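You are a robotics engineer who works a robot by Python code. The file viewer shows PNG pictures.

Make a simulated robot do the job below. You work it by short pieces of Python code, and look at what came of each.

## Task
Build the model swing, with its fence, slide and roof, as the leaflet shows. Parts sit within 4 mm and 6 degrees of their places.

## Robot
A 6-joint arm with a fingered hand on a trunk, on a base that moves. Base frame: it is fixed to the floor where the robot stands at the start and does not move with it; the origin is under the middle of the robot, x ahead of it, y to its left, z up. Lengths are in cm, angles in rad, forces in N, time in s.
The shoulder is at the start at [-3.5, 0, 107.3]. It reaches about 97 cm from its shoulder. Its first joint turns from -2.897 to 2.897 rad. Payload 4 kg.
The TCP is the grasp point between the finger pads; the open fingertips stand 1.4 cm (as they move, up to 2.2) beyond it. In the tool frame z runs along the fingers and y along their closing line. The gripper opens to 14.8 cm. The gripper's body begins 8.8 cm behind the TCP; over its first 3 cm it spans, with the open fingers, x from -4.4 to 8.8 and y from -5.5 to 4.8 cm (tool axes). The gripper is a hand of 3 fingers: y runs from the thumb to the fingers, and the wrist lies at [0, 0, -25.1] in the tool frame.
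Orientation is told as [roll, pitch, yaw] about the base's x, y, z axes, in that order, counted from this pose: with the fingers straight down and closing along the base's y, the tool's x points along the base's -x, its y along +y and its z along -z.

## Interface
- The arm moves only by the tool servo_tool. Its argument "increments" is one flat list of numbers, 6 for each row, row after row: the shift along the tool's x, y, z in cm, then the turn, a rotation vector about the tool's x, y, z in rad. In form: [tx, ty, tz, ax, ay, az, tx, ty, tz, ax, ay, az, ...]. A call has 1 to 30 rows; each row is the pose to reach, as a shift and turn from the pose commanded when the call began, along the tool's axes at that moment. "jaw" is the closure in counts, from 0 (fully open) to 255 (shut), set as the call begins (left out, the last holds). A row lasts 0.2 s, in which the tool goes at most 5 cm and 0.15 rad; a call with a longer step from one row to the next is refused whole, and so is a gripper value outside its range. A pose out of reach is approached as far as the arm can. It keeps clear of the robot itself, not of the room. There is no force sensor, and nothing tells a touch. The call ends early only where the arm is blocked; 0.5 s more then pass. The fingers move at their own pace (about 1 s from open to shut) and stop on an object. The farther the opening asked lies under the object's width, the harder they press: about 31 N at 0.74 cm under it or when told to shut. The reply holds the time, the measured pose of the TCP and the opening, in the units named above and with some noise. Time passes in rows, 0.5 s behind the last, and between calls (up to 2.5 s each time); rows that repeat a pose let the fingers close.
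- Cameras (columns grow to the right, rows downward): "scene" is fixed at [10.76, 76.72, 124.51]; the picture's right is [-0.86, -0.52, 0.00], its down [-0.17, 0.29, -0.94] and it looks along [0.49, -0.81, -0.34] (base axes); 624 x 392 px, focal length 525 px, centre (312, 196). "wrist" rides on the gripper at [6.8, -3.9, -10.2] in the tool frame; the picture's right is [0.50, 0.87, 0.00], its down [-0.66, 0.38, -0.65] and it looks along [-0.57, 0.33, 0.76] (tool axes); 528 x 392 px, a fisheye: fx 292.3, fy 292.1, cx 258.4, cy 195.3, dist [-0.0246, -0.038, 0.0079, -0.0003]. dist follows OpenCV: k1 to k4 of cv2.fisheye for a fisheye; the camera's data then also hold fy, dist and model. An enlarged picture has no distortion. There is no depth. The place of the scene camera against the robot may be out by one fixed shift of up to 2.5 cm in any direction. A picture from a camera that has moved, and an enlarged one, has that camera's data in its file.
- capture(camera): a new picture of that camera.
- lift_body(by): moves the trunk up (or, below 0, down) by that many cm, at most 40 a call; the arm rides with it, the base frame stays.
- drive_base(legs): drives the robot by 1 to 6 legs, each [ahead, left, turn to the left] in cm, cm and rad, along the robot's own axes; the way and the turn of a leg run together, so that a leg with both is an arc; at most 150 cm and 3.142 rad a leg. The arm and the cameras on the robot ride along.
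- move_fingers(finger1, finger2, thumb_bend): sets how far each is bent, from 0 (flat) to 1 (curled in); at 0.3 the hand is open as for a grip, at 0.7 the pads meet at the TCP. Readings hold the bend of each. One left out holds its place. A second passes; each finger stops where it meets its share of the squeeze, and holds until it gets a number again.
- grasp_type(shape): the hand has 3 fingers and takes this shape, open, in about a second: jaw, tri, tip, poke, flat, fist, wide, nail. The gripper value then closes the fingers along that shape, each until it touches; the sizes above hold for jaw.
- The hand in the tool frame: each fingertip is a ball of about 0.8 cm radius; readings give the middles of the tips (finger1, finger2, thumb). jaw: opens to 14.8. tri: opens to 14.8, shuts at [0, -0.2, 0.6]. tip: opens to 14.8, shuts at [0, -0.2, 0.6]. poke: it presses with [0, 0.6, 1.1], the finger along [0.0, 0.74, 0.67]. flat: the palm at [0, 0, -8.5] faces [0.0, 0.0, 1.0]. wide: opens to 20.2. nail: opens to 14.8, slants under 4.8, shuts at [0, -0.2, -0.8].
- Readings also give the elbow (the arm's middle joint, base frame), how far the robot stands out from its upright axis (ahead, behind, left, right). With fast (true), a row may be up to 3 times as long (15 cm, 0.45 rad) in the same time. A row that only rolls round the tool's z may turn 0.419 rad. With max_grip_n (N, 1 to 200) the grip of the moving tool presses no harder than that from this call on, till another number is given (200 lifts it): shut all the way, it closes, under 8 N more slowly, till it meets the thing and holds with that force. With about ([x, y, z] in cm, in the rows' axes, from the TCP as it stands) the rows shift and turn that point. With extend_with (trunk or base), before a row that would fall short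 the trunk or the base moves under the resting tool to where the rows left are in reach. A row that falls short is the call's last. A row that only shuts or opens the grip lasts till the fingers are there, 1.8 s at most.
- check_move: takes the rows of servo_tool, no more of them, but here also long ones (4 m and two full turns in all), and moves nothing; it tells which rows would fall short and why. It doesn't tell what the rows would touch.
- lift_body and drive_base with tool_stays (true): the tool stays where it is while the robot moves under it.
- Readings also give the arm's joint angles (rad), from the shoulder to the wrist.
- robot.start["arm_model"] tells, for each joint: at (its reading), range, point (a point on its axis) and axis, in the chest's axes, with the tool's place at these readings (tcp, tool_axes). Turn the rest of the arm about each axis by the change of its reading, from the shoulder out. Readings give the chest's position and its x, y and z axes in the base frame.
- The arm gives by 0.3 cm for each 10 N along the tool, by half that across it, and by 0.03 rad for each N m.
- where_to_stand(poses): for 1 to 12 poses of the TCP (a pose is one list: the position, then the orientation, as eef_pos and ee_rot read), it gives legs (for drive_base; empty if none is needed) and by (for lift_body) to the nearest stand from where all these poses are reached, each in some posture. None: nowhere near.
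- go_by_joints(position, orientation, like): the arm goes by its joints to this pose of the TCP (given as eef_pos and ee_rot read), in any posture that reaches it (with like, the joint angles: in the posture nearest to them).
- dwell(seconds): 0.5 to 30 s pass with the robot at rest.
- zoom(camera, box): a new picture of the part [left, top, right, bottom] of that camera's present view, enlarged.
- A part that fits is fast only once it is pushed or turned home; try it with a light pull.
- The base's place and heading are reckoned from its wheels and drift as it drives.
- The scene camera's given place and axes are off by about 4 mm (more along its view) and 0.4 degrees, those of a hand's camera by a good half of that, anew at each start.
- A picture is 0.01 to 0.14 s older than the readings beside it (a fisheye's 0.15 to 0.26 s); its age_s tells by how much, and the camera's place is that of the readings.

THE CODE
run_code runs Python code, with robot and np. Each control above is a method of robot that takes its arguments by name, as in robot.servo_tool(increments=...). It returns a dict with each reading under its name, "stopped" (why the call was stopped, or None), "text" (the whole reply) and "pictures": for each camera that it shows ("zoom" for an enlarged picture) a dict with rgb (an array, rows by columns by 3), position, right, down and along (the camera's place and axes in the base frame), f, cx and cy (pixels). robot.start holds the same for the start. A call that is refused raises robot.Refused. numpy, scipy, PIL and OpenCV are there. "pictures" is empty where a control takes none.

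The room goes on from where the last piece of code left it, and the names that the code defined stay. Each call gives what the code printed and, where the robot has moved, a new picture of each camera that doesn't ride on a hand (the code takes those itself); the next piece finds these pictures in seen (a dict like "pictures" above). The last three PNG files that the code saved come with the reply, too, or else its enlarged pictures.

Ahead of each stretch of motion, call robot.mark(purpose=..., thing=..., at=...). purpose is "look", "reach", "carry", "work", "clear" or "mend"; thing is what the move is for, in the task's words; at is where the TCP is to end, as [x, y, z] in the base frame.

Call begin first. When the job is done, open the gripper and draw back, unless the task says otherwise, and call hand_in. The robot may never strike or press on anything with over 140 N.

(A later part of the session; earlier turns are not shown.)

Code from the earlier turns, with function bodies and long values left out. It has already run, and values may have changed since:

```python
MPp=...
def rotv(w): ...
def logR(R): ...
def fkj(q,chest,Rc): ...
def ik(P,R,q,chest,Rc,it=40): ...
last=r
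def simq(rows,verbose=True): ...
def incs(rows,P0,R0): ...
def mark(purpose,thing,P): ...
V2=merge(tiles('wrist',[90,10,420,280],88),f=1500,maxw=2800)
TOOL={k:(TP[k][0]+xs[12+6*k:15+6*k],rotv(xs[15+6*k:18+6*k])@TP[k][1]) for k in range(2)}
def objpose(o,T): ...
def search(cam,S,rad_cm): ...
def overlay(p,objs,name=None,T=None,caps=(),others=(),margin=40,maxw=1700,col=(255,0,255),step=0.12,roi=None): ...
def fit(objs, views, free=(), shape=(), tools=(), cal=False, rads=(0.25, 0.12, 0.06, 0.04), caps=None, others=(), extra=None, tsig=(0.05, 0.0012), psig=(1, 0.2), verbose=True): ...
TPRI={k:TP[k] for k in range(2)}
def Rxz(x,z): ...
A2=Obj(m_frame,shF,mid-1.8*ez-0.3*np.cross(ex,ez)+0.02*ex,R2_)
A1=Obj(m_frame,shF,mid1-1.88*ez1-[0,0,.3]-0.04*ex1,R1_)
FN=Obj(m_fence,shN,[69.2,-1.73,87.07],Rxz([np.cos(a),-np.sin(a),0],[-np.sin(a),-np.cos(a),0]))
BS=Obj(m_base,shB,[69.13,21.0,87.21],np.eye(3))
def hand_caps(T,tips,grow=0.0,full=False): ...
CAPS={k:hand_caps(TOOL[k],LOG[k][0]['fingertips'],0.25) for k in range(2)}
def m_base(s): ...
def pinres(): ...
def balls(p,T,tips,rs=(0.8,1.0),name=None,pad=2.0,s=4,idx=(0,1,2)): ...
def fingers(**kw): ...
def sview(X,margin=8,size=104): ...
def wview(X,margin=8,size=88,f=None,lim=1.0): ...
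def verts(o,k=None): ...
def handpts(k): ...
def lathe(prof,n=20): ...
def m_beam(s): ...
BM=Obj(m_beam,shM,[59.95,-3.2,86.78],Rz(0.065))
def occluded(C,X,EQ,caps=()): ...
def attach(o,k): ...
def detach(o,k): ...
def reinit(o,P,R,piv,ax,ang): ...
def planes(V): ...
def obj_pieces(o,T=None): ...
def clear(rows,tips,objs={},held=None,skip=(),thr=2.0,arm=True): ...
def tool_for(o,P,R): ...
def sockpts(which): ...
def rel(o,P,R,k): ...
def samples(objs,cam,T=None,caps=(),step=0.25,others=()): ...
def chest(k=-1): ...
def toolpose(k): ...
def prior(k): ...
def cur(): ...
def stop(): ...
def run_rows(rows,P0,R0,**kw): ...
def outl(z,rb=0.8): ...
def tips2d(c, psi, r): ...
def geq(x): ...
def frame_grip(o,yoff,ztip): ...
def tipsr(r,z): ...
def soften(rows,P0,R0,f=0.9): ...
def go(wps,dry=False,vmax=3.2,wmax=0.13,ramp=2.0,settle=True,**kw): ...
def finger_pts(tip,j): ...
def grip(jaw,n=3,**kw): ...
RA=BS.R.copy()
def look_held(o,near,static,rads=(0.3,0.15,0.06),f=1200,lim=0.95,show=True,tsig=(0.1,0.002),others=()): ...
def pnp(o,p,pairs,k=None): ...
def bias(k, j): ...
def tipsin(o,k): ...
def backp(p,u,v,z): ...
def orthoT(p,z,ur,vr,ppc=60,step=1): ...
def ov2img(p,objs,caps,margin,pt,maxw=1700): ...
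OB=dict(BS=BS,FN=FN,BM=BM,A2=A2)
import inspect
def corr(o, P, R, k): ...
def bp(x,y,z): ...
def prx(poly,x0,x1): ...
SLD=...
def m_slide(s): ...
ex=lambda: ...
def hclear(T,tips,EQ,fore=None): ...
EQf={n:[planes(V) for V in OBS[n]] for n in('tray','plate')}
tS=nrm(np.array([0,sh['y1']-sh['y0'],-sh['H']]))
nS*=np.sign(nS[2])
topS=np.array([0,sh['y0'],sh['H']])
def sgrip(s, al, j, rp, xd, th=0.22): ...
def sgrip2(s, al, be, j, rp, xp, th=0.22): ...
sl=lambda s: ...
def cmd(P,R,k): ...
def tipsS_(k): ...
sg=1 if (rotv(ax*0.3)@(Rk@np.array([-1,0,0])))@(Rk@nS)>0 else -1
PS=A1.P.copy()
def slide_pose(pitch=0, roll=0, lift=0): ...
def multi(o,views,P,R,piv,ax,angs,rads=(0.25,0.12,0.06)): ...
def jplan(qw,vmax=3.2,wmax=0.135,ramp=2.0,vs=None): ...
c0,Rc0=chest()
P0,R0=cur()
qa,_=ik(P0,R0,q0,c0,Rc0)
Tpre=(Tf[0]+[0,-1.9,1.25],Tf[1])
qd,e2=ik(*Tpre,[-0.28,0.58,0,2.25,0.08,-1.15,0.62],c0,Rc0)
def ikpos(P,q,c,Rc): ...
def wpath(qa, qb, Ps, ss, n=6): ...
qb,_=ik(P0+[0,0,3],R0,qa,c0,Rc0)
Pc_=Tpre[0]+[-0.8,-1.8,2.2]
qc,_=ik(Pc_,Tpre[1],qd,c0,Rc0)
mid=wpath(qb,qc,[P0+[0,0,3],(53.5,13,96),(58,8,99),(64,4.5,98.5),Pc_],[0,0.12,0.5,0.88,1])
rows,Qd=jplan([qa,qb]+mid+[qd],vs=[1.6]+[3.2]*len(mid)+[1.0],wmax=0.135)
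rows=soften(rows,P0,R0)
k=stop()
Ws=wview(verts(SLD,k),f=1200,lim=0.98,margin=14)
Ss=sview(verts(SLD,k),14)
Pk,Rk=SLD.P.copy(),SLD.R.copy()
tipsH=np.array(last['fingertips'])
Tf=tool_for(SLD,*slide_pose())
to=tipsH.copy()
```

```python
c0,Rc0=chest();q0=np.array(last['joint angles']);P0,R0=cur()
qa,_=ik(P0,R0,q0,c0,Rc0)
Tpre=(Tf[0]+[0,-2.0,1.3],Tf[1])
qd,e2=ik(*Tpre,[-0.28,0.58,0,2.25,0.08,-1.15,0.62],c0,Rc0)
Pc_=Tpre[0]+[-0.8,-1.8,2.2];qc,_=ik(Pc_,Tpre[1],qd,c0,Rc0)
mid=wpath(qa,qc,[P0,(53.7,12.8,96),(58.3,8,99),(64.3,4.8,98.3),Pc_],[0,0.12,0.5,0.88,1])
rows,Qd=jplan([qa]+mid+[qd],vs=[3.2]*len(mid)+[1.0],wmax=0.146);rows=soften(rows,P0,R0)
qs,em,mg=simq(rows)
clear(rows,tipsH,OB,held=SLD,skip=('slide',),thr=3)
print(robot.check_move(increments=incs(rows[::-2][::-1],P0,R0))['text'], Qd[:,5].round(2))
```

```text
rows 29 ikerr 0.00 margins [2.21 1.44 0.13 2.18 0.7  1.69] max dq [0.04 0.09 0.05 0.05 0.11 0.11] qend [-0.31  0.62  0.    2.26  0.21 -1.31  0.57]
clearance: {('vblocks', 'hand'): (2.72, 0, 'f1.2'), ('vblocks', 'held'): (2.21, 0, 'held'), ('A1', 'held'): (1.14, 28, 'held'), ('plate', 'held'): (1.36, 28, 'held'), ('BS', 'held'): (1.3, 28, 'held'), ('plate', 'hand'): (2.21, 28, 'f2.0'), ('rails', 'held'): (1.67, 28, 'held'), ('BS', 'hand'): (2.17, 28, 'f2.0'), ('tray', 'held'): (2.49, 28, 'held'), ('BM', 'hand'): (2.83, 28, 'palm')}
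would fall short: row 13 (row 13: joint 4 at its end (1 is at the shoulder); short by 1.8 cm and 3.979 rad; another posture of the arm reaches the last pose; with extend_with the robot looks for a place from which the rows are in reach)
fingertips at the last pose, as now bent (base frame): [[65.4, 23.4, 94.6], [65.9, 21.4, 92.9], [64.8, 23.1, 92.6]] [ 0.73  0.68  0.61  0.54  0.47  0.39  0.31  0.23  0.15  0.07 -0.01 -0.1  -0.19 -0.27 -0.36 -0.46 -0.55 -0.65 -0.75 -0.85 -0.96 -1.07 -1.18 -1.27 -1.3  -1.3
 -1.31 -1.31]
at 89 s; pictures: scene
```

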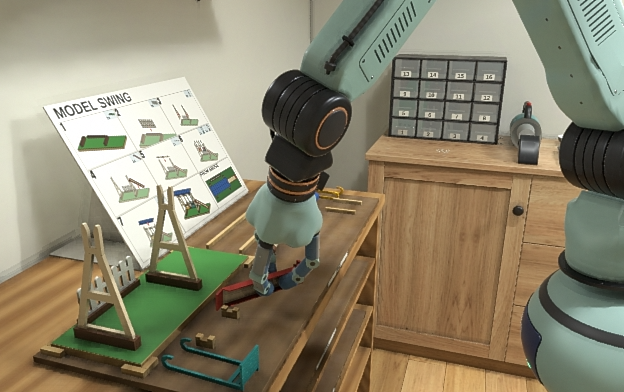

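```python
def chk(rows): return robot.check_move(increments=incs(rows,P0,R0))['text'].split('\n')[0][:150]
print(chk(rows))
i0=int(np.abs(Qd[:,5]).argmin())
for ax in (0,1):
  for e in (-0.06,-0.03,-0.015,-0.007,0.007,0.015,0.03,0.06):
    rr=[]
    for i,(P,R) in enumerate(rows):
        v=np.zeros(3);v[ax]=e*np.exp(-((i-i0)/4.)**2);rr.append((P,R@rotv(v)))
    print(ax,e,simq(rr,False)[0][-1,4].round(2),chk(rr))
```

```text
would fall short: row 24 (row 24: joint 4 at its end (1 is at the shoulder); short by 1.1 cm and 3.962 rad; another posture of the arm reaches the las
0 -0.06 3.35 would fall short: row 12, 13, 14, 15, 16, 17, 18, 19, 20, 21, 22, 23, 24, 25, 26, 27, 28, 29 (row 12: joint 6 at its end (1 is at the shoulder); short
0 -0.03 3.35 would fall short: row 11, 12, 13, 14, 15, 16, 17, 18, 19, 20, 21, 22, 23, 24, 25, 26, 27, 28, 29 (row 11: the arm can't take that pose from this postu
0 -0.015 0.21 would fall short: row 11, 12, 24 (row 11: the arm can't take that pose from this posture; short by 0.4 cm and 0.087 rad; another posture of the arm re
0 -0.007 0.21 would fall short: row 24 (row 24: joint 4 at its end (1 is at the shoulder); short by 1.1 cm and 3.962 rad; another posture of the arm reaches the las
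0 0.007 0.21 would fall short: row 24 (row 24: joint 4 at its end (1 is at the shoulder); short by 1.1 cm and 3.962 rad; another posture of the arm reaches the las
0 0.015 -2.94 would fall short: row 24 (row 24: joint 4 at its end (1 is at the shoulder); short by 1.1 cm and 3.962 rad; another posture of the arm reaches the las
0 0.03 -2.94 would fall short: row 12, 13, 14, 15, 16, 17, 18, 19, 20, 21, 22, 23, 24 (row 12: the arm can't take that pose from this posture; short by 0.7 cm and 
0 0.06 -2.94 would fall short: row 13, 14, 15, 16, 17, 18, 19, 20, 21, 22, 23, 24 (row 13: the arm can't take that pose from this posture; short by 0.9 cm and 0.15
1 -0.06 -2.94 would fall short: row 13, 14, 15, 16, 17, 18, 19, 20, 21, 22, 23, 24 (row 13: joint 4 at its end (1 is at the shoulder); short by 0.7 cm and 0.105 rad
1 -0.03 -2.94 would fall short: row 11, 12, 13, 14, 15, 16, 17, 18, 19, 20, 21, 22, 23, 24 (row 11: the arm can't take that pose from this posture; short by 0.4 cm 
1 -0.015 0.21 would fall short: row 11, 24 (row 11: the arm can't take that pose from this posture; short by 0.4 cm and 0.07 rad; another posture of the arm reaches
1 -0.007 0.21 would fall short: row 24 (row 24: joint 4 at its end (1 is at the shoulder); short by 1.1 cm and 3.962 rad; another posture of the arm reaches the las
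1 0.007 0.21 would fall short: row 12, 13, 14, 15, 16, 17, 18, 19, 20, 21, 24 (row 12: the arm can't take that pose from this posture; short by 0.9 cm and 0.157 ra
1 0.015 3.35 would fall short: row 12, 13, 14, 15, 16, 17, 18, 19, 20, 21, 22, 23, 24, 25, 26, 27, 28, 29 (row 12: the arm can't take that pose from this posture; 
1 0.03 3.35 would fall short: row 12, 13, 14, 15, 16, 17, 18, 19, 20, 21, 22, 23, 24, 25, 26, 27, 28, 29 (row 12: the arm can't take that pose from this posture; 
1 0.06 3.35 would fall short: row 14, 15, 16, 17, 18, 19, 20, 21, 22, 23, 24, 25, 26, 27, 28, 29 (row 14: joint 6 at its end (1 is at the shoulder); short by 0.7
at 89 s; pictures: scene
```

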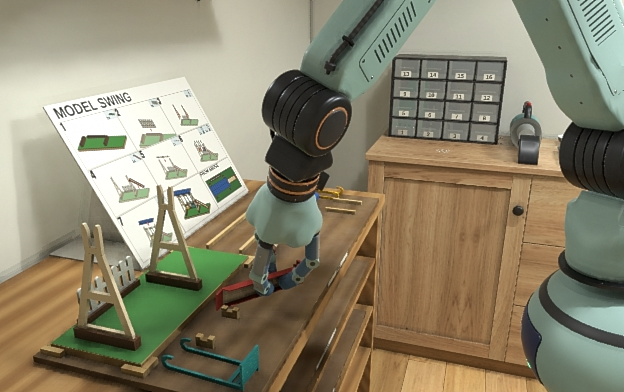

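```python
def incs(rows,P0,R0):
    out=[];pv=np.zeros(3)
    for P,R in rows:
        w=logR(R0.T@R);n=np.linalg.norm(w)
        if n>1e-6:
            w2=w*(1-2*np.pi/n)
            if np.linalg.norm(w2-pv)<np.linalg.norm(w-pv): w=w2
        pv=w;out+=list(R0.T@(P-P0))+list(w)
    return [float(x) for x in out]
def bump(rows,i0,e): return [(P,R@rotv(np.array([e[0],e[1],0])*np.exp(-((i-i0)/4.)**2))) for i,(P,R) in enumerate(rows)]
def okrows(rows):
    P0,R0=cur();return robot.check_move(increments=incs(rows,P0,R0))['text'].startswith('every')
print(chk(rows))
es=np.arange(-0.02,0.021,0.005)
for e0 in es: print('%6.3f'%e0,''.join('#' if okrows(bump(rows,i0,(e0,e1))) else '.' for e1 in es))
```

```text
every row is in reach
-0.020 ###......
-0.015 ####.....
-0.010 .###.....
-0.005 .####....
 0.000 ..####...
 0.005 ..####...
 0.010 ...####..
 0.015 ...####..
 0.020 .....##..
at 89 s; pictures: scene
```

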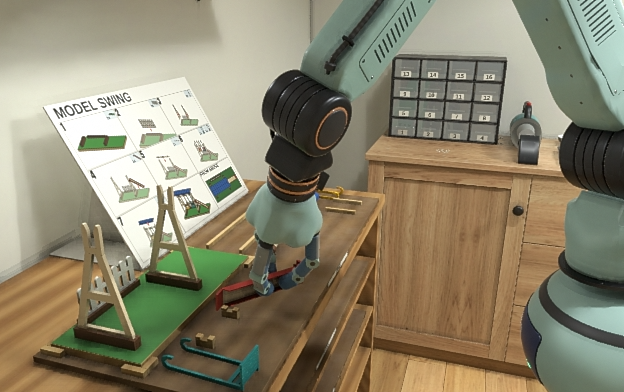

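```python
rows2=bump(rows,i0,(0.0,-0.003))
r=run_rows(rows2,P0,R0);print(r['text'][:400]);print(np.round(last['joint angles'],2))
k=stop()
win=verts(A1)
Ws=wview(np.r_[verts(SLD,k),PS+[[0,0,12],[0,0,5],[-4,0,0]]],f=1200,lim=0.98,margin=10);Ss=sview(np.r_[verts(SLD,k),win],10)
Pk,Rk=SLD.P.copy(),SLD.R.copy()
fit([SLD,A1,BS],[Ws,(Ss,[SLD])],free=[SLD],tools=[k],rads=(0.3,0.15,0.06),caps=CAPS,tsig=(0.1,0.003),others=[A2,FN])
print(SLD.P-Pk,np.degrees(logR(SLD.R@Rk.T)))
overlay(Ss,[SLD,A1],'b.png',caps=CAPS[k],margin=100);overlay(Ws,[SLD,A1],'a.png',caps=CAPS[k],margin=100)
tipsS_(k)
def relS(k):
    P,R=objpose(SLD,TOOL[k]);print('hook',(RA.T@(P+R@[0,0,6.8]-A1.P-A1.R@[0,0,6.8])).round(3),'foot',(RA.T@(P+R@[0,-11,0]-PS)-[0,-11,0]).round(3),'rot',np.degrees(logR(RA.T@R)).round(2))
relS(k)
```

```text
t 94.5 at [68.16  7.25 93.03] err [-0.14 -0.07 -0.02] [-0.     0.003 -0.   ] w 0.54 bend [0.65, 0.65, 0.71] chest z 107.79
t: 94.5
eef_pos: [64.73, 22.63, 93.08]
ee_rot: [1.353, 0.636, -1.358]
width: 0.54
shape: fingers
bend: [0.65, 0.65, 0.71]
fingertips: [[1.32, 1.25, 0.58], [-1.28, 1.18, 0.69], [0.01, -0.4, 0.24]]
joint angles: [-0.312, 0.616, 0.0, 2.262, 0.209, -1.306, 0.574]
elbow: [36.0, 8.91, 131.5]
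joints allow a turn about the tool's z of: [2.443, -3.491]
trunk travel left (down, up): [-22.5, 9.1]
robot x, y,
[-0.31  0.62  0.    2.26  0.21 -1.31  0.57]
fit: [(438, 0.01), (100, 0.02)]
 obj [ 0.79 -5.89  1.92] axes [[0.005, 0.188, 0.982], [0.801, -0.588, 0.108], [0.598, 0.786, -0.154]] sd [0.008 0.007 0.02  0.003 0.001 0.001]
 tool 46 [68.29  7.33 93.01] [ 0.13  0.08 -0.01] [ 0.0028 -0.0141  0.0004]
[-0.02481234 -0.03833708 -0.18156588] [ 0.98738395 -0.61193469 -0.18238519]
x 0.03 s 2.41 n 0.98 r 1.82
x 0.11 s 5.01 n 0.92 r 1.74
x -0.62 s 3.73 n -0.56 r 0.40
hook [-0.082 -1.985  1.269] foot [-0.116 -1.995  1.295] rot [-0.13  0.47  0.14]
at 95 s; pictures: scene, b.png, a.png
```

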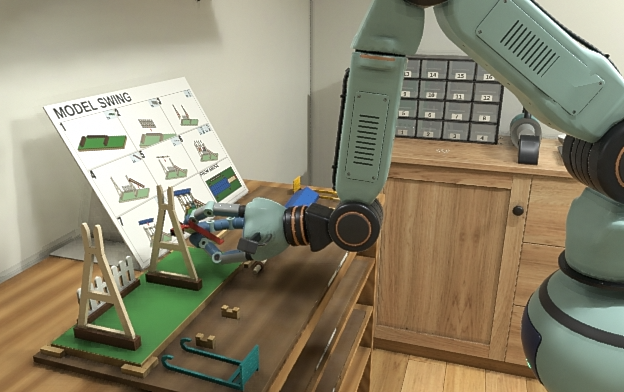

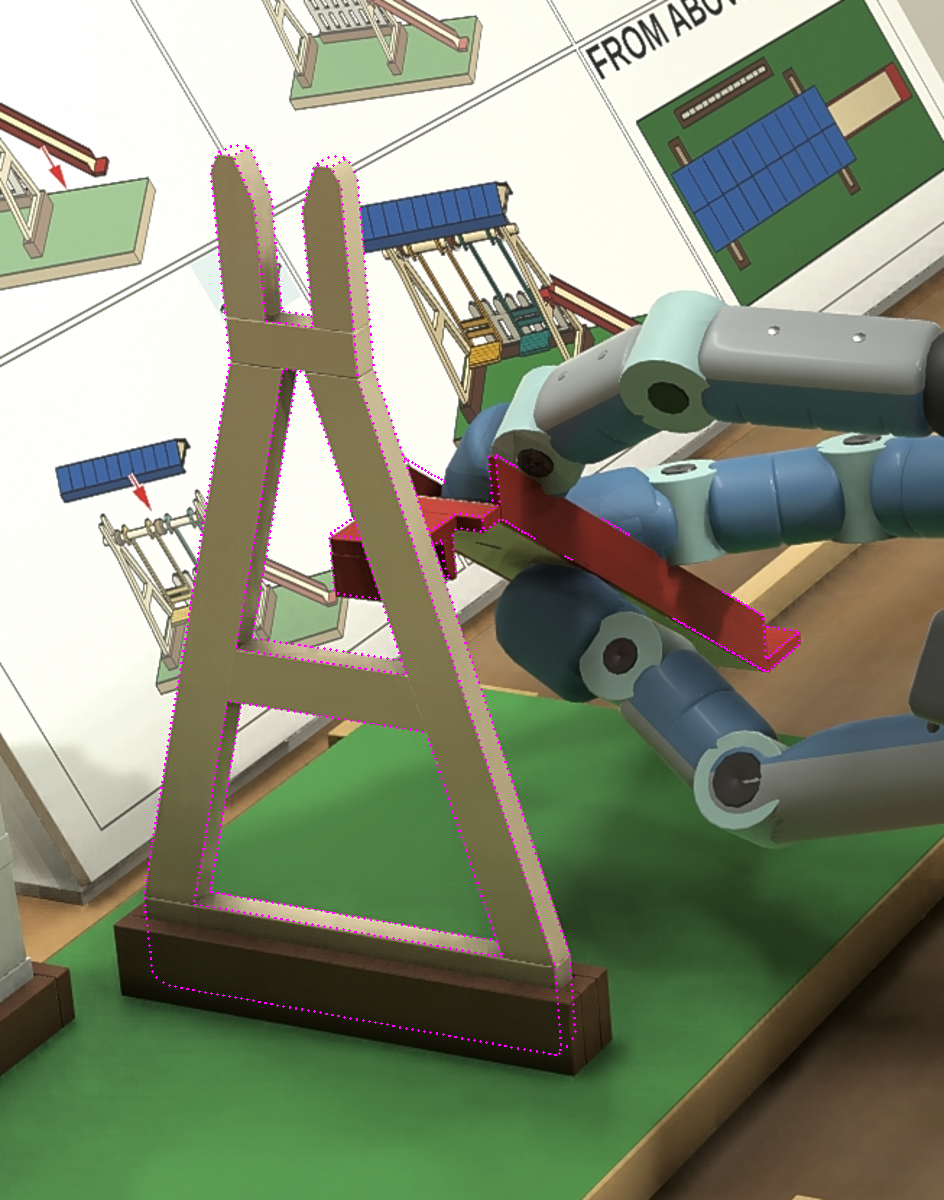

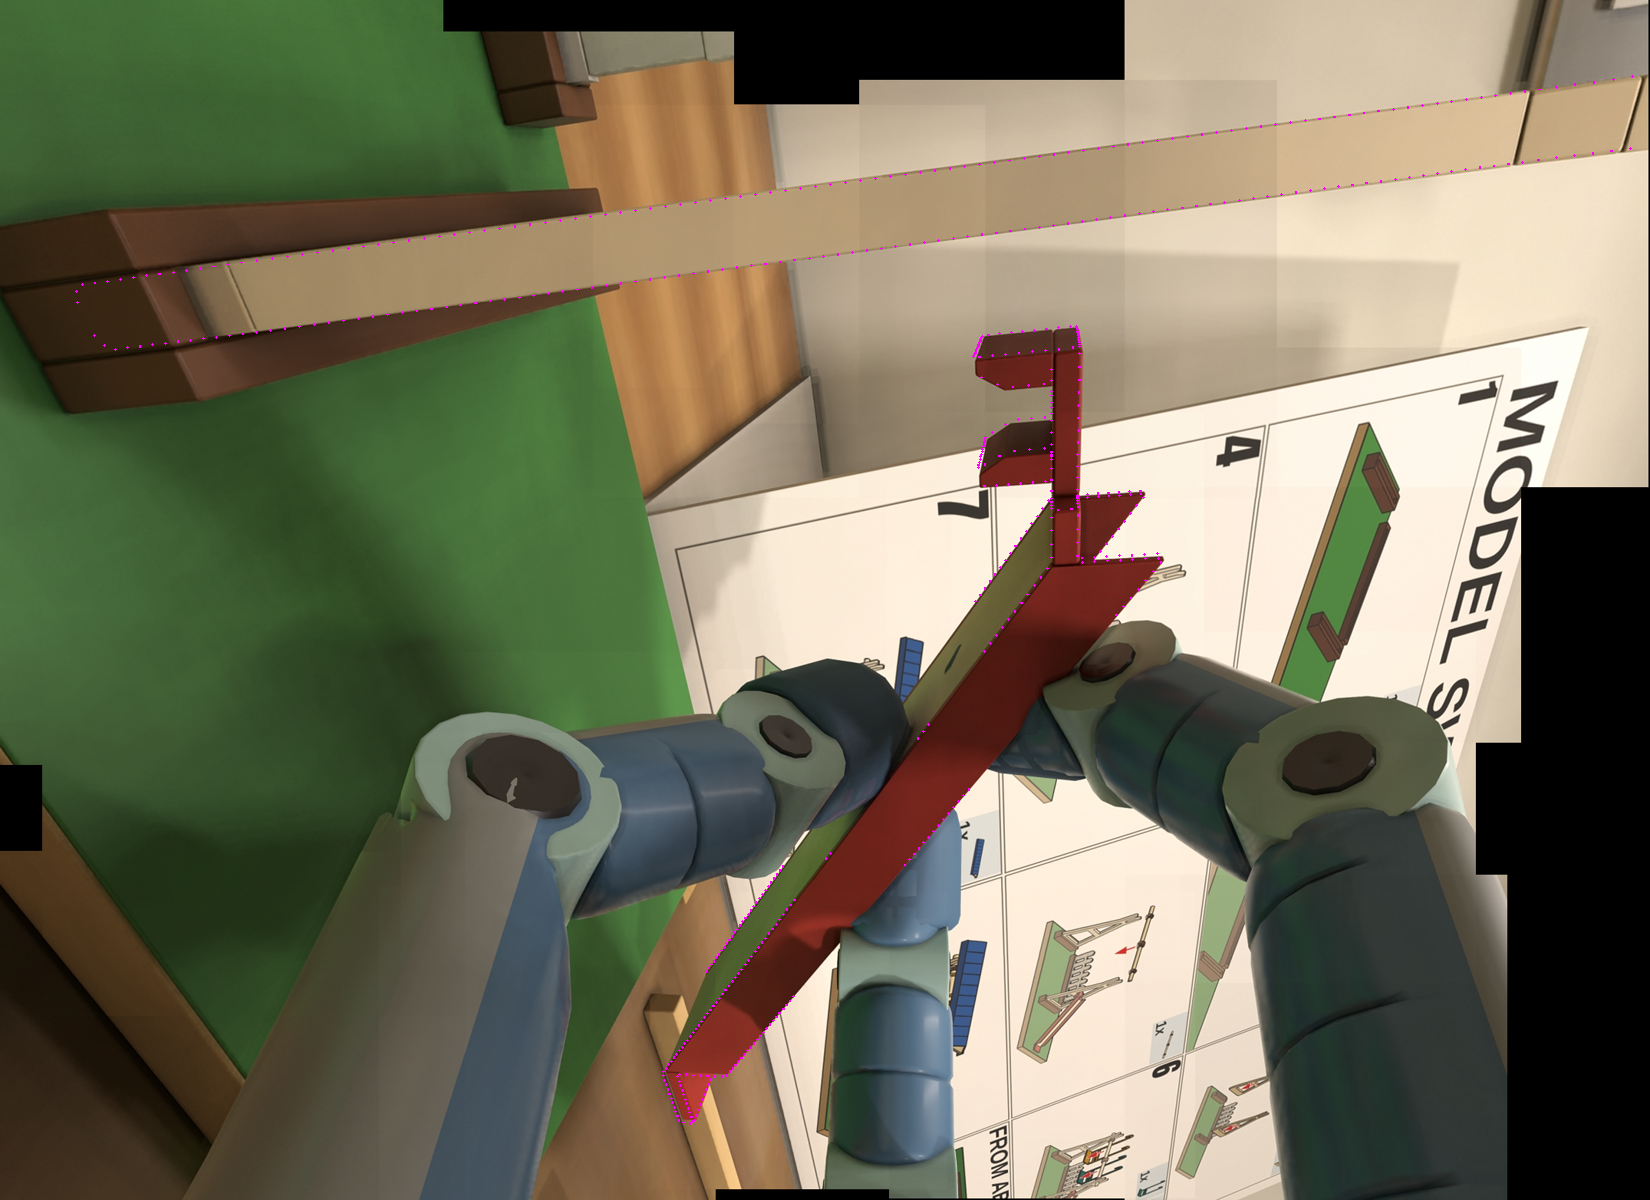

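```python
Pn,Rn=corr(SLD,*slide_pose(np.radians(0.5),0,1.15),k);print(Pn-cur()[0])
go([(Pn+[0,-1.2,0.03],Rn,0.6),(Pn,Rn,0.5),(Pn-[0,0,0.12],Rn,0.3)])
def lookS():
    global Ws,Ss
    k=stop()
    Ws=wview(np.r_[verts(SLD,k),PS+[[0,0,12],[0,0,5],[-4,0,0]]],f=1200,lim=0.98,margin=10);Ss=sview(np.r_[verts(SLD,k),win],10)
    fit([SLD,A1,BS],[Ws,(Ss,[SLD])],free=[SLD],tools=[k],rads=(0.3,0.15,0.06),caps=CAPS,tsig=(0.1,0.004),others=[A2,FN])
    overlay(Ss,[SLD,A1],'b.png',caps=CAPS[k],margin=100);overlay(Ws,[SLD,A1,BS],'a.png',caps=CAPS[k],margin=100)
    relS(k);return k
k=lookS()
```

```text
[ 0.092604    1.96617841 -0.09809477]
rows 8 ikerr 0.00 margins [2.5  1.41 0.3  2.6  0.67 2.43] max dq [0.01 0.01 0.01 0.01 0.02 0.01] qend [-0.36  0.64  0.    2.23  0.26 -1.33  0.56]
t 96.2 at [68.22  9.3  92.85] err [-0.16 -0.    0.05] [0.004 0.014 0.001] w 0.54 bend [0.65, 0.65, 0.71] chest z 107.79
fit: [(637, 0.009), (121, 0.014)]
 obj [ 0.78 -5.88  1.93] axes [[0.009, 0.183, 0.983], [0.801, -0.59, 0.102], [0.599, 0.786, -0.152]] sd [0.009 0.006 0.018 0.003 0.001 0.001]
 tool 47 [68.23  9.41 92.8 ] [ 0.01  0.11 -0.05] [ 0.0018 -0.0045 -0.0001]
hook [-0.098  0.085  1.054] foot [-0.1    0.072  1.086] rot [-0.17  0.62  0.4 ]
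at 96 s; pictures: scene, b.png, a.png
```

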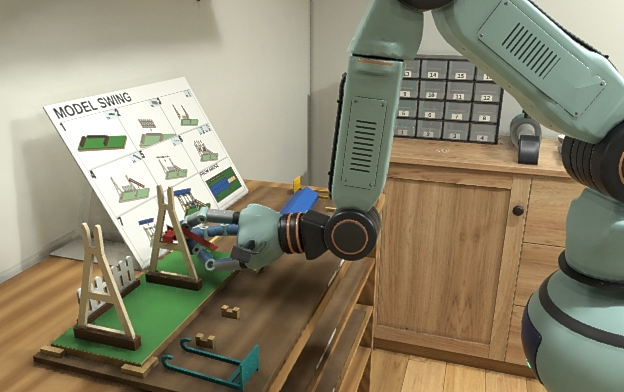

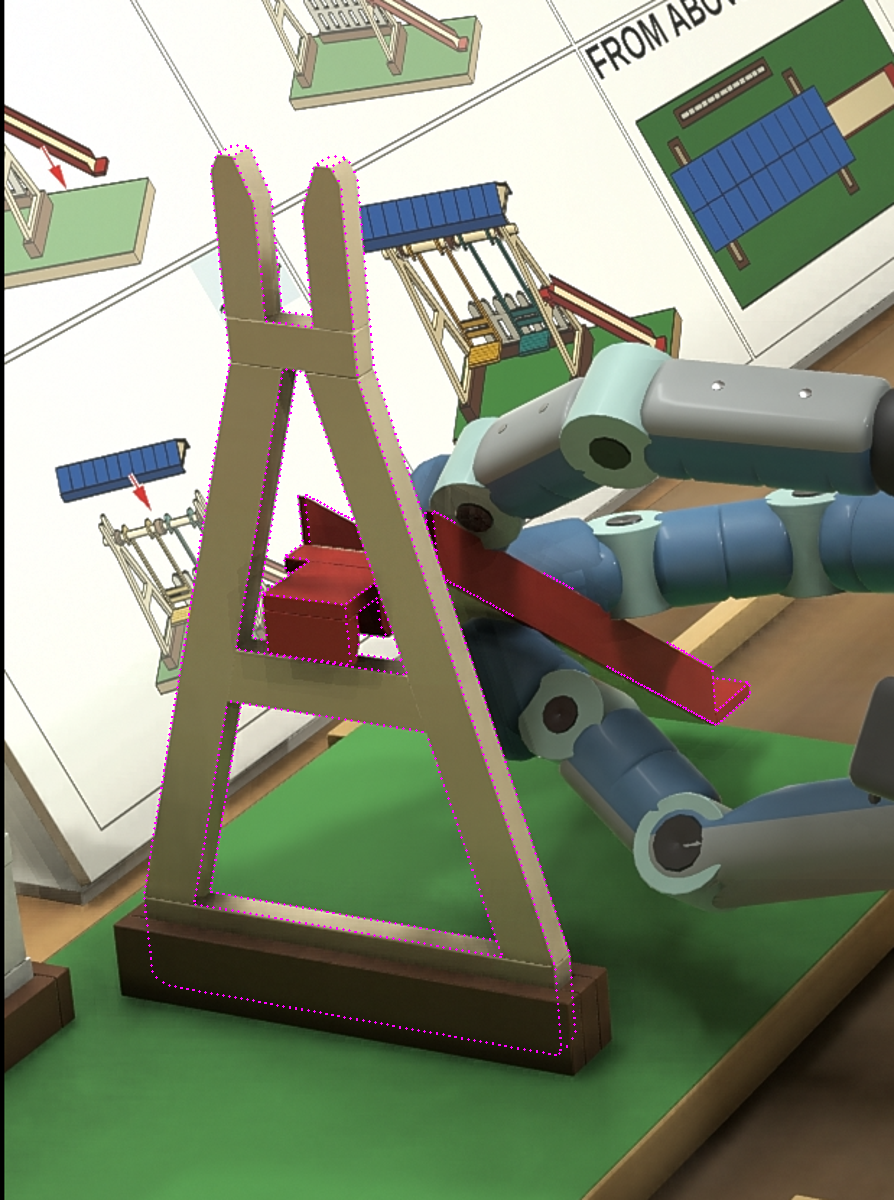

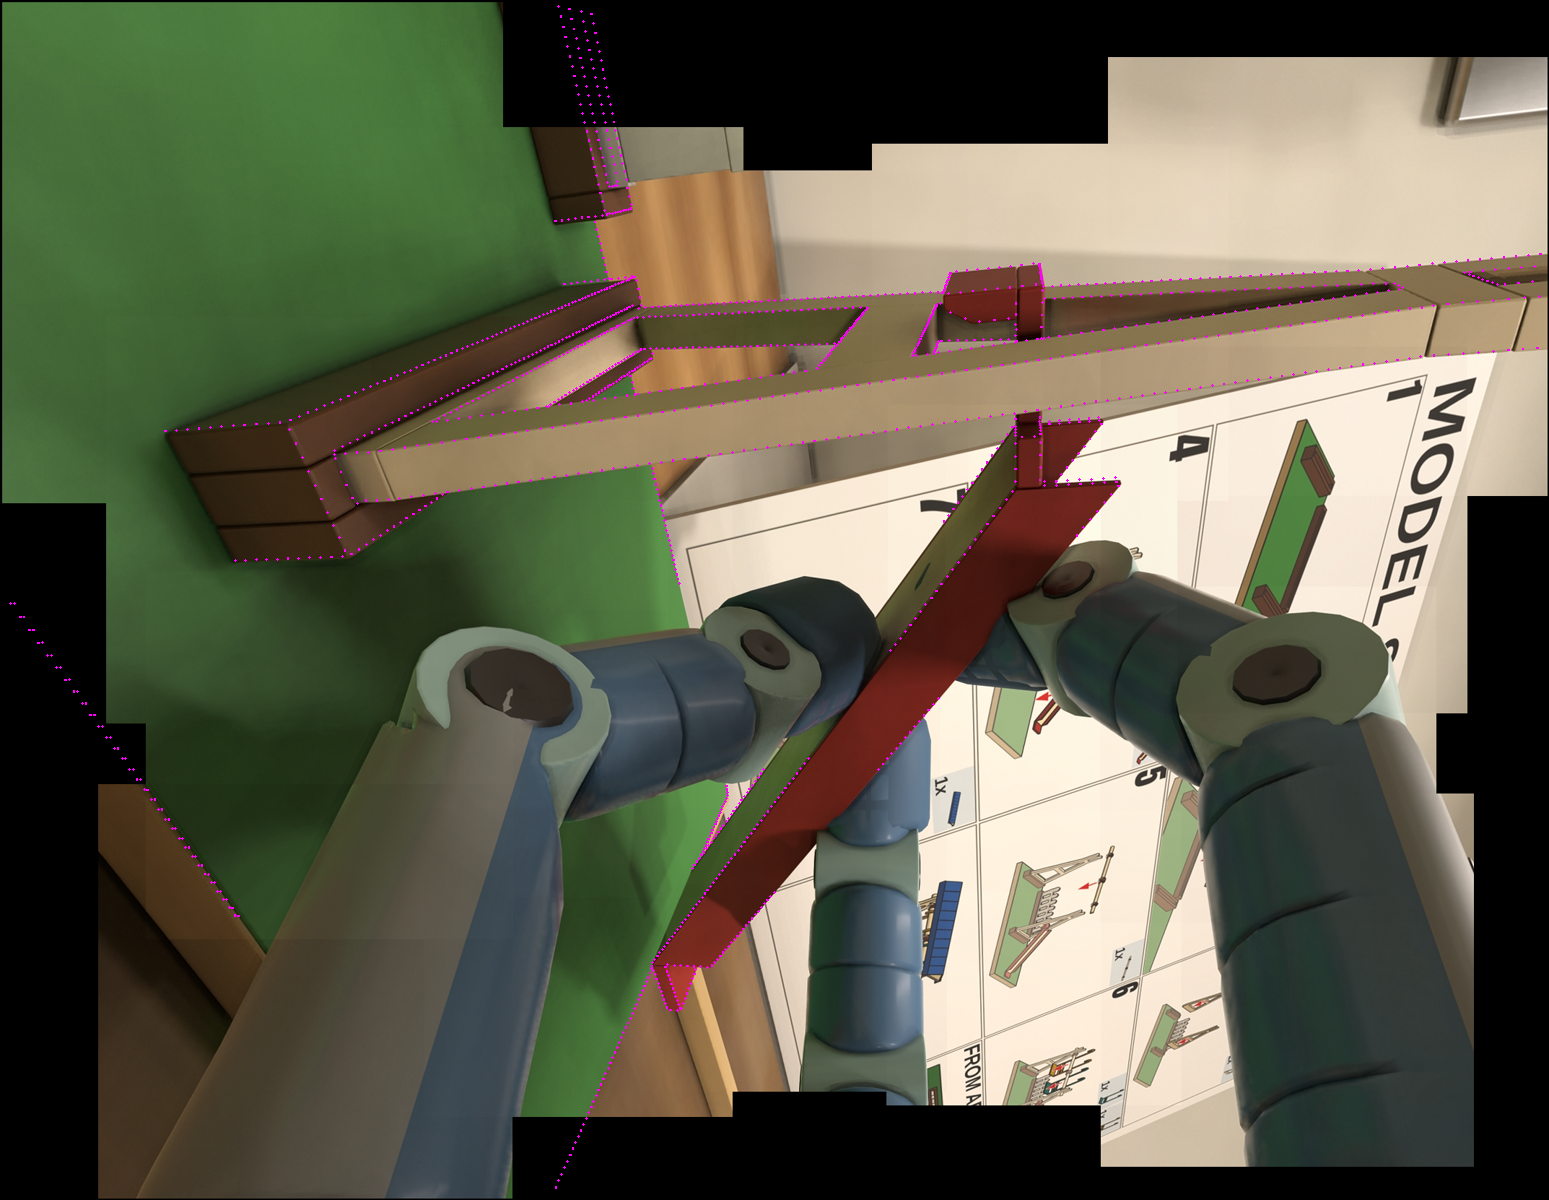

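```python
Pc,Rc=cur();Pn,Rn=corr(SLD,*slide_pose(0,0,0.02),k);d=Pn-Pc;print(d)
go([(Pc+[d[0],d[1],-0.15],Rn,0.2),(Pn,Rn,0.3)])
k=lookS()
```

```text
[ 0.10165372 -0.07864379 -1.05503499]
rows 8 ikerr 0.00 margins [2.5  1.38 0.33 2.6  0.65 2.43] max dq [0.   0.01 0.   0.   0.01 0.  ] qend [-0.36  0.68  0.    2.22  0.27 -1.35  0.57]
t 97.9 at [68.38  9.14 91.67] err [ 0.05 -0.19 -0.08] [-0.009  0.005 -0.001] w 0.54 bend [0.65, 0.65, 0.71] chest z 107.79
fit: [(589, 0.009), (104, 0.014)]
 obj [ 0.79 -5.88  1.95] axes [[0.009, 0.186, 0.983], [0.802, -0.588, 0.104], [0.597, 0.787, -0.154]] sd [0.009 0.006 0.02  0.003 0.001 0.001]
 tool 48 [68.48  9.24 91.71] [0.09 0.1  0.05] [ 0.0002 -0.0062  0.0018]
hook [ 0.143 -0.076 -0.039] foot [ 0.149 -0.119  0.041] rot [-0.42 -0.16 -0.04]
at 98 s; pictures: scene, b.png, a.png
```

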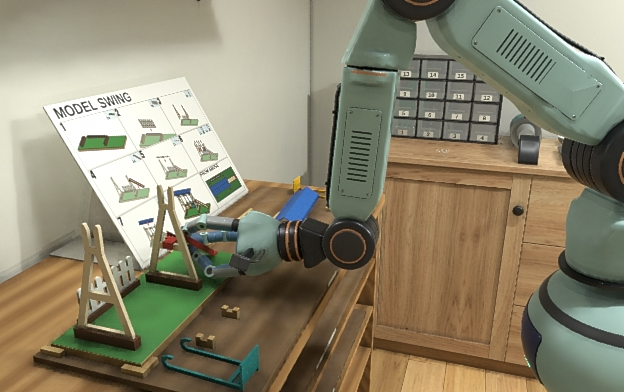

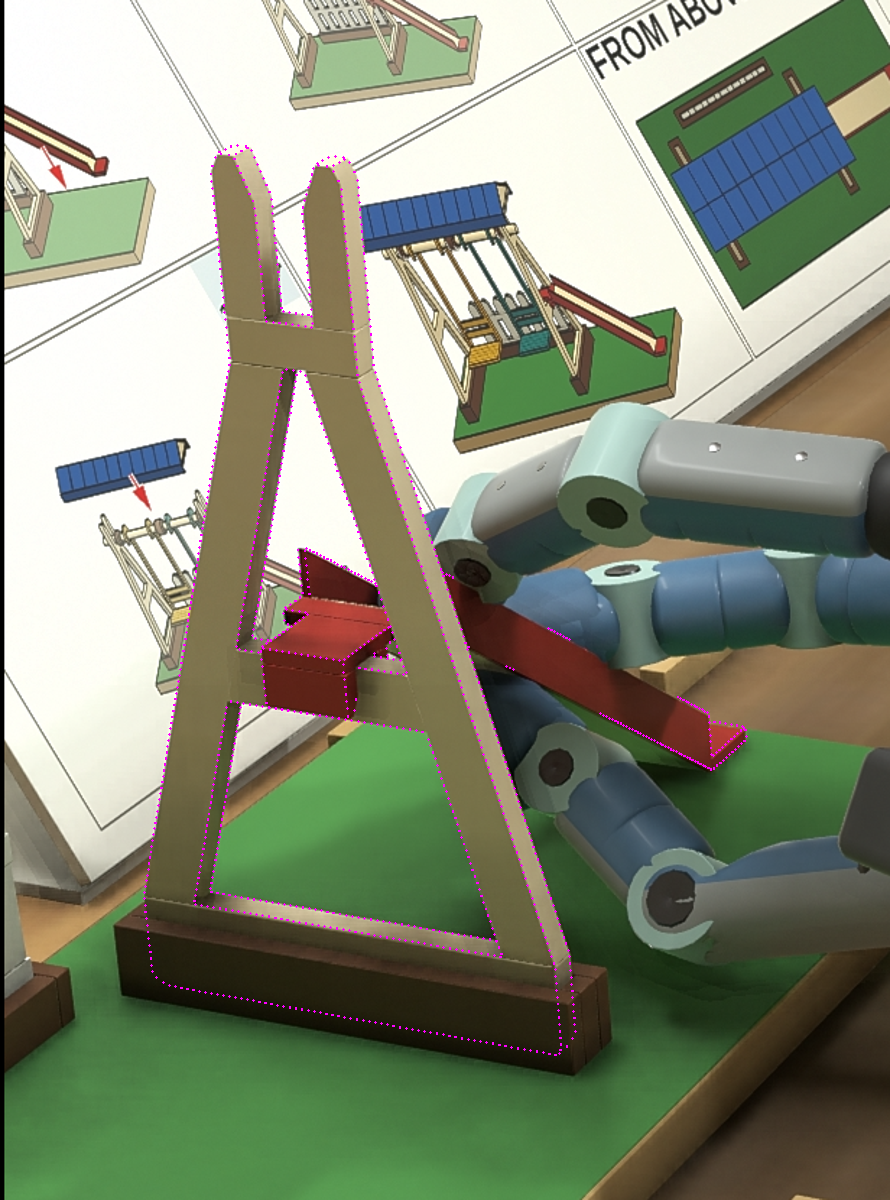

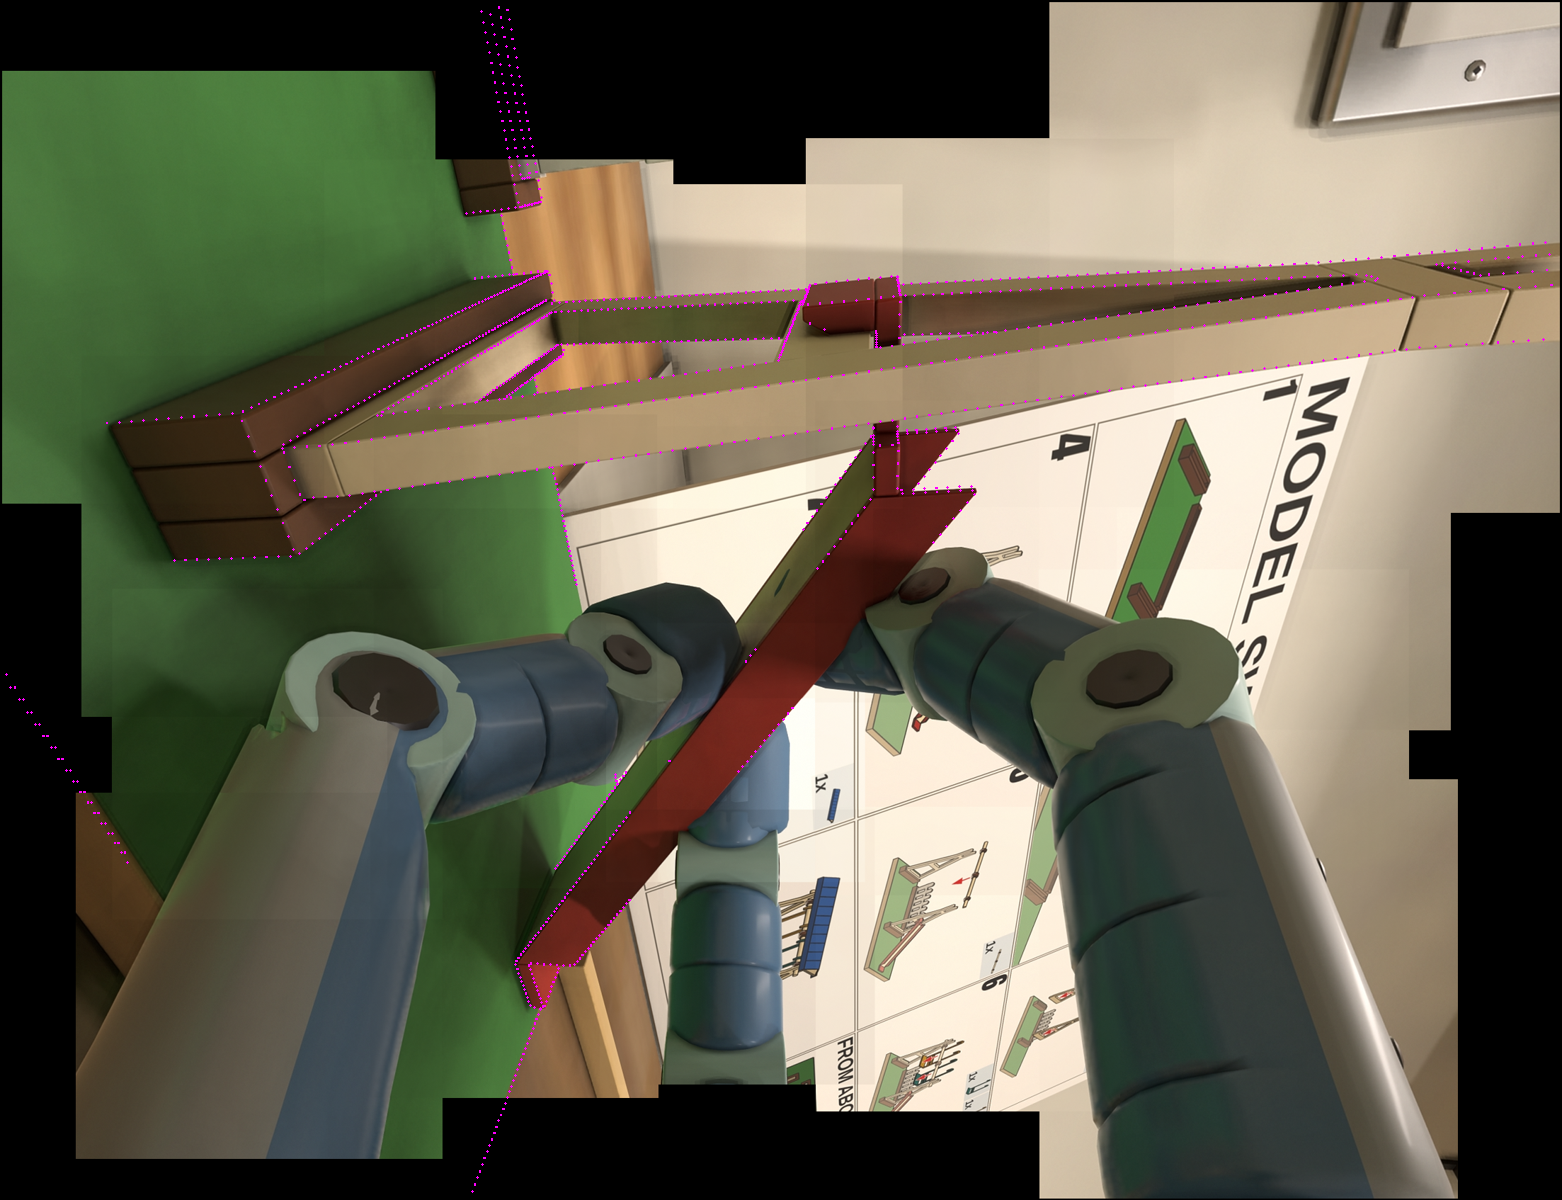

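```python
Pc,Rc=cur()
go([(Pc+[-0.14,0.05,0.03],Rc,0.15)],ramp=1.0)
k=stop();detach(SLD,k)
mark('clear','slide',cur()[0]-4.5*Rc[:,2])
fingers(finger1=0.52,finger2=0.52,thumb_bend=0.685)
k=stop()
def lookS2():
    global Ws,Ss
    k=stop()
    Ws=wview(np.r_[verts(SLD,k),PS+[[0,0,12],[0,0,5],[-4,0,0]]],f=1200,lim=0.98,margin=10);Ss=sview(np.r_[verts(SLD,k),win],10)
    fit([SLD,A1,BS],[Ws,(Ss,[SLD])],free=[SLD],tools=[k],rads=(0.3,0.15,0.06),caps=CAPS,tsig=(0.1,0.004),others=[A2,FN])
    overlay(Ss,[SLD,A1],'b.png',caps=CAPS[k],margin=100);overlay(Ws,[SLD,A1,BS],'a.png',caps=CAPS[k],margin=100)
    relS(k);return k
k=lookS2();tipsS_(k)
```

```text
rows 4 ikerr 0.00 margins [2.5  1.38 0.34 2.6  0.65 2.44] max dq [0.   0.   0.   0.   0.01 0.  ] qend [-0.36  0.68  0.    2.22  0.26 -1.36  0.56]
t 99.1 at [68.32  9.39 91.7 ] err [-0.02  0.09 -0.04] [-0.001  0.006 -0.001] w 0.55 bend [0.65, 0.65, 0.71] chest z 107.79
None [0.59, 0.6, 0.68] [[2.54, 1.48, 0.48], [-2.37, 1.42, 0.6], [0.05, -1.19, 0.66]] 2.15 fingers
fit: [(632, 0.009), (133, 0.013)]
 obj [69.1  13.72 87.24] axes [[1.0, 0.002, 0.001], [-0.002, 1.0, 0.0], [-0.001, -0.0, 1.0]] sd [0.016 0.009 0.006 0.001 0.002 0.002]
 tool 50 [68.31  9.4  91.68] [-0.01  0.01 -0.03] [ 0.0063 -0.0065 -0.0011]
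hook [-0.057  0.088 -0.033] foot [-0.067  0.095 -0.035] rot [0.01 0.09 0.03]
x -0.03 s 1.20 n 1.20 r 2.94
x 0.03 s 6.11 n 1.19 r 2.76
x -0.36 s 3.72 n -1.42 r 1.19
at 100 s; pictures: scene, b.png, a.png
```

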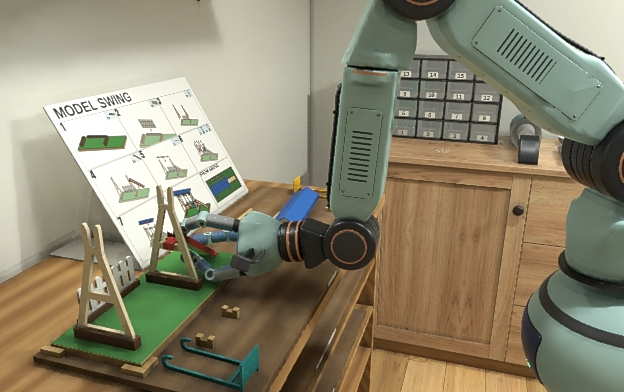

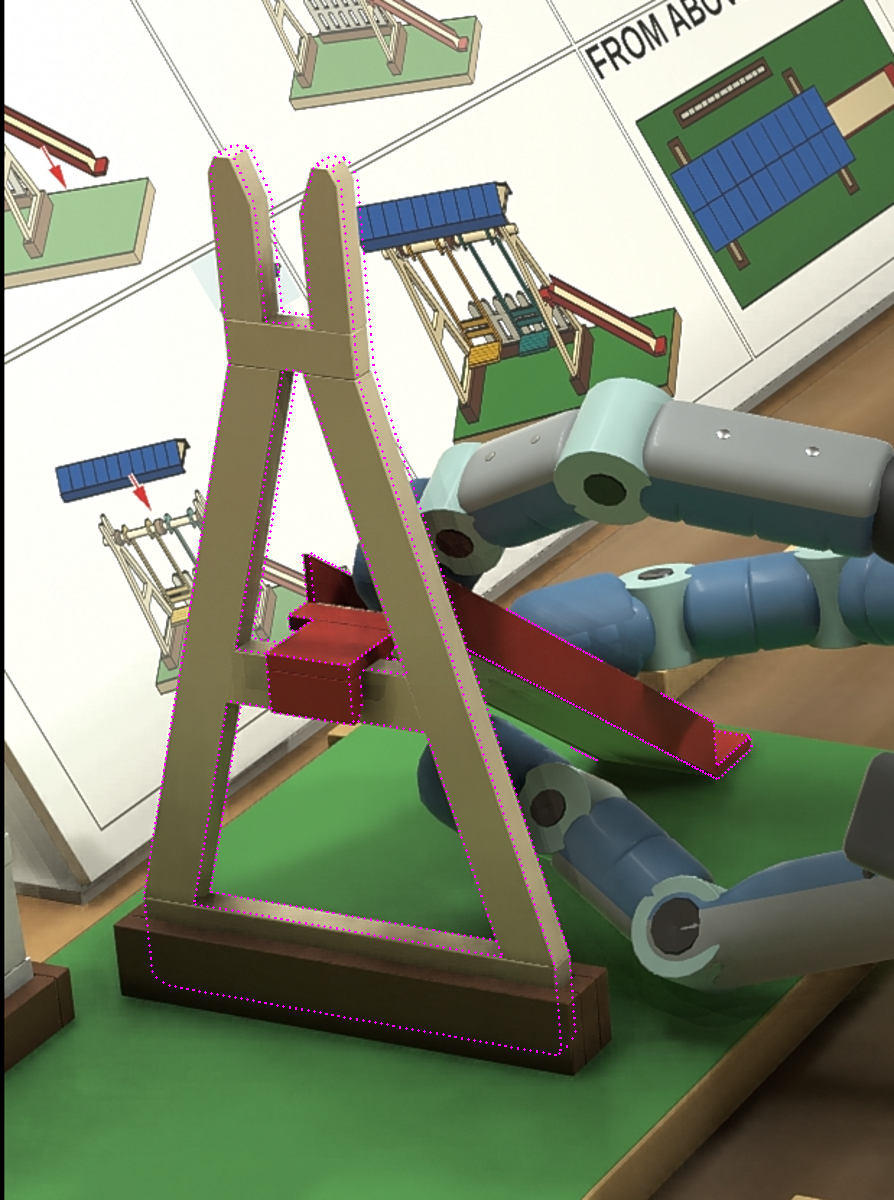

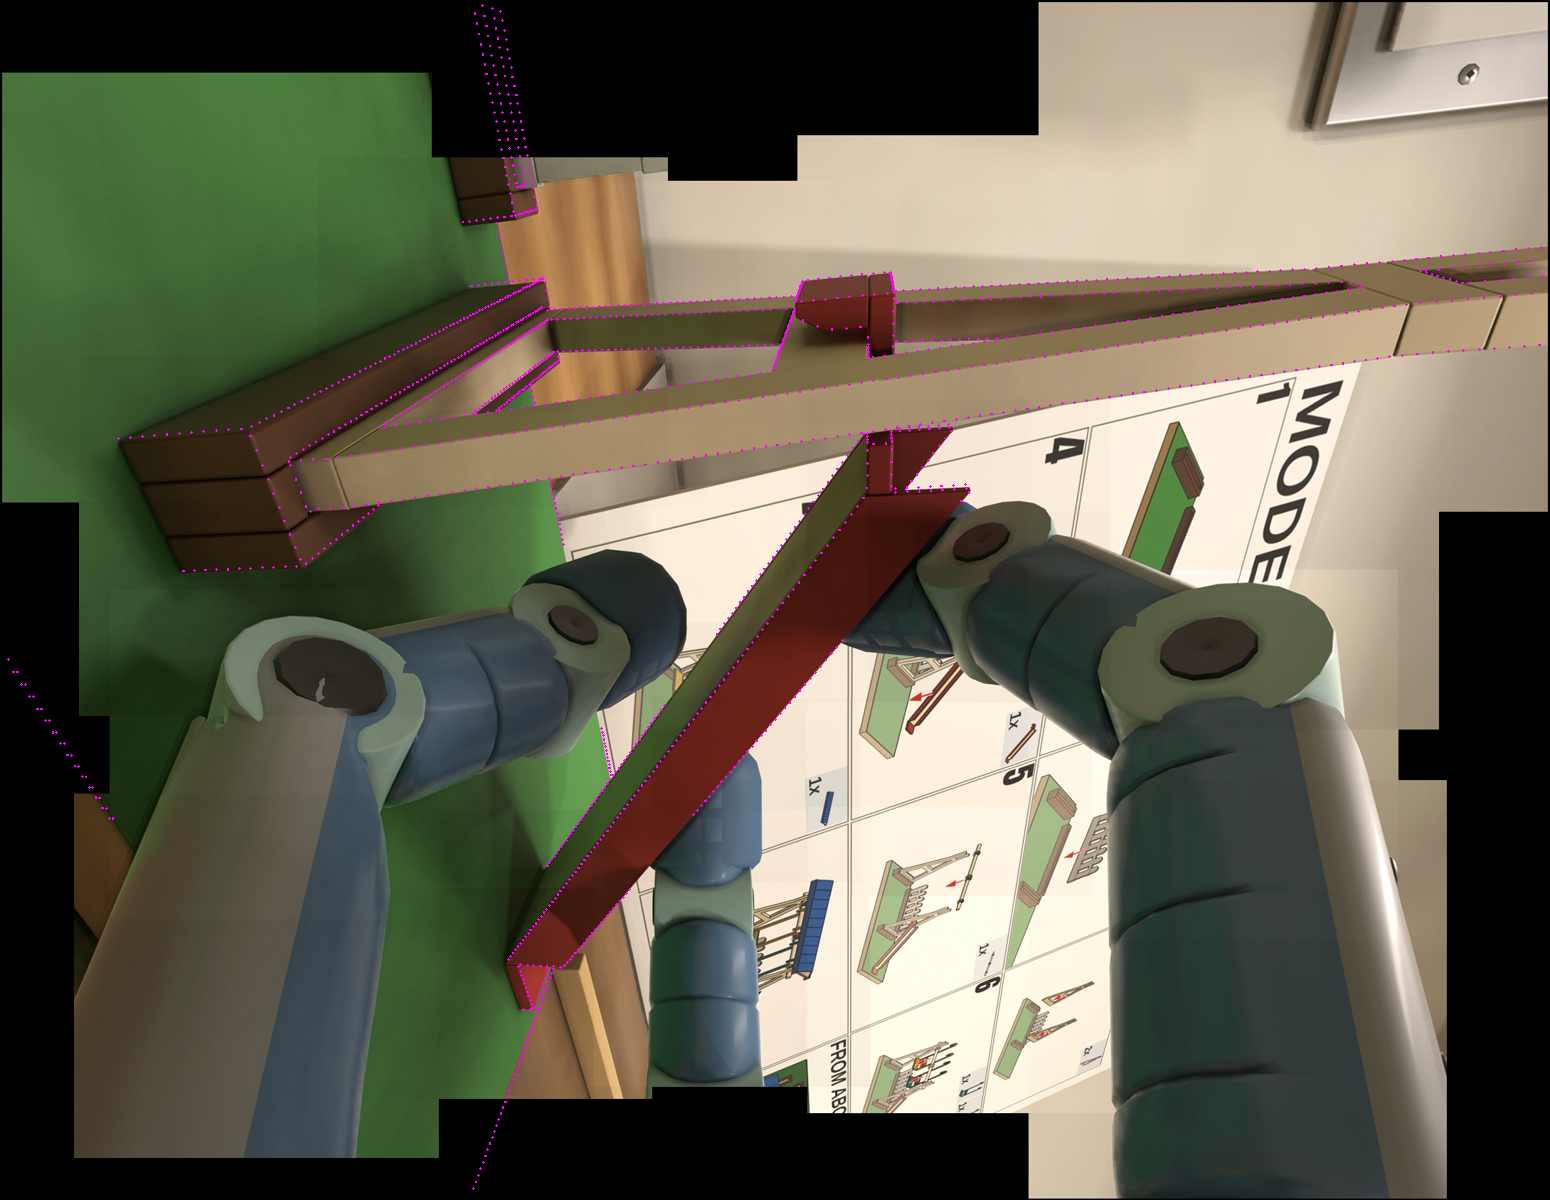

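```python
fingers(finger1=0.51,finger2=0.51)
k=stop();TOOL[k]=TPRI[k]=TOOL[k-1]
k=lookS2();tipsS_(k)
orthoT(V2,86.9,(56,66),(-15,7),ppc=70).save('b.png')
orthoT(MPp,86.9,(56,66),(-15,7),ppc=70).save('c.png')
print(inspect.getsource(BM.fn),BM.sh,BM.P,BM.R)
```

```text
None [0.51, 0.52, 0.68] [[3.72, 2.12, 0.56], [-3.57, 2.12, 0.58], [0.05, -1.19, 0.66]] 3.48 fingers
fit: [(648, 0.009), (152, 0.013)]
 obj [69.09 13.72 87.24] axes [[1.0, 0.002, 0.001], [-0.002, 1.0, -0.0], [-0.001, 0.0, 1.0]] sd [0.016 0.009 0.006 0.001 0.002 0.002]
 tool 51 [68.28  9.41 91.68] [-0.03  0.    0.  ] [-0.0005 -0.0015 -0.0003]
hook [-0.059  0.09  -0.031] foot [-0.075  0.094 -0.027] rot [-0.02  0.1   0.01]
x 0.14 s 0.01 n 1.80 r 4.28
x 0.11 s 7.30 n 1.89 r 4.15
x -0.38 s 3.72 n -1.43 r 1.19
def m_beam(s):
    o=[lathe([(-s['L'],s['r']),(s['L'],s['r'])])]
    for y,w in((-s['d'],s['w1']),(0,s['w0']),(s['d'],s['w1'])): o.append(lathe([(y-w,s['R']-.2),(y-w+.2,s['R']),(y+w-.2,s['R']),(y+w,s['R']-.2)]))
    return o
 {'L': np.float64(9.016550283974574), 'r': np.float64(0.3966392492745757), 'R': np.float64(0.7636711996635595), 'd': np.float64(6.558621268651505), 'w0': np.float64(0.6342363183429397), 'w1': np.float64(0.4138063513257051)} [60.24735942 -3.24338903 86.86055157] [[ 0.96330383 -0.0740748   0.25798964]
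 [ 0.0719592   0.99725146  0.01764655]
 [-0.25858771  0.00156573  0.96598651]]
at 101 s; pictures: scene, a.png, b.png, c.png
```

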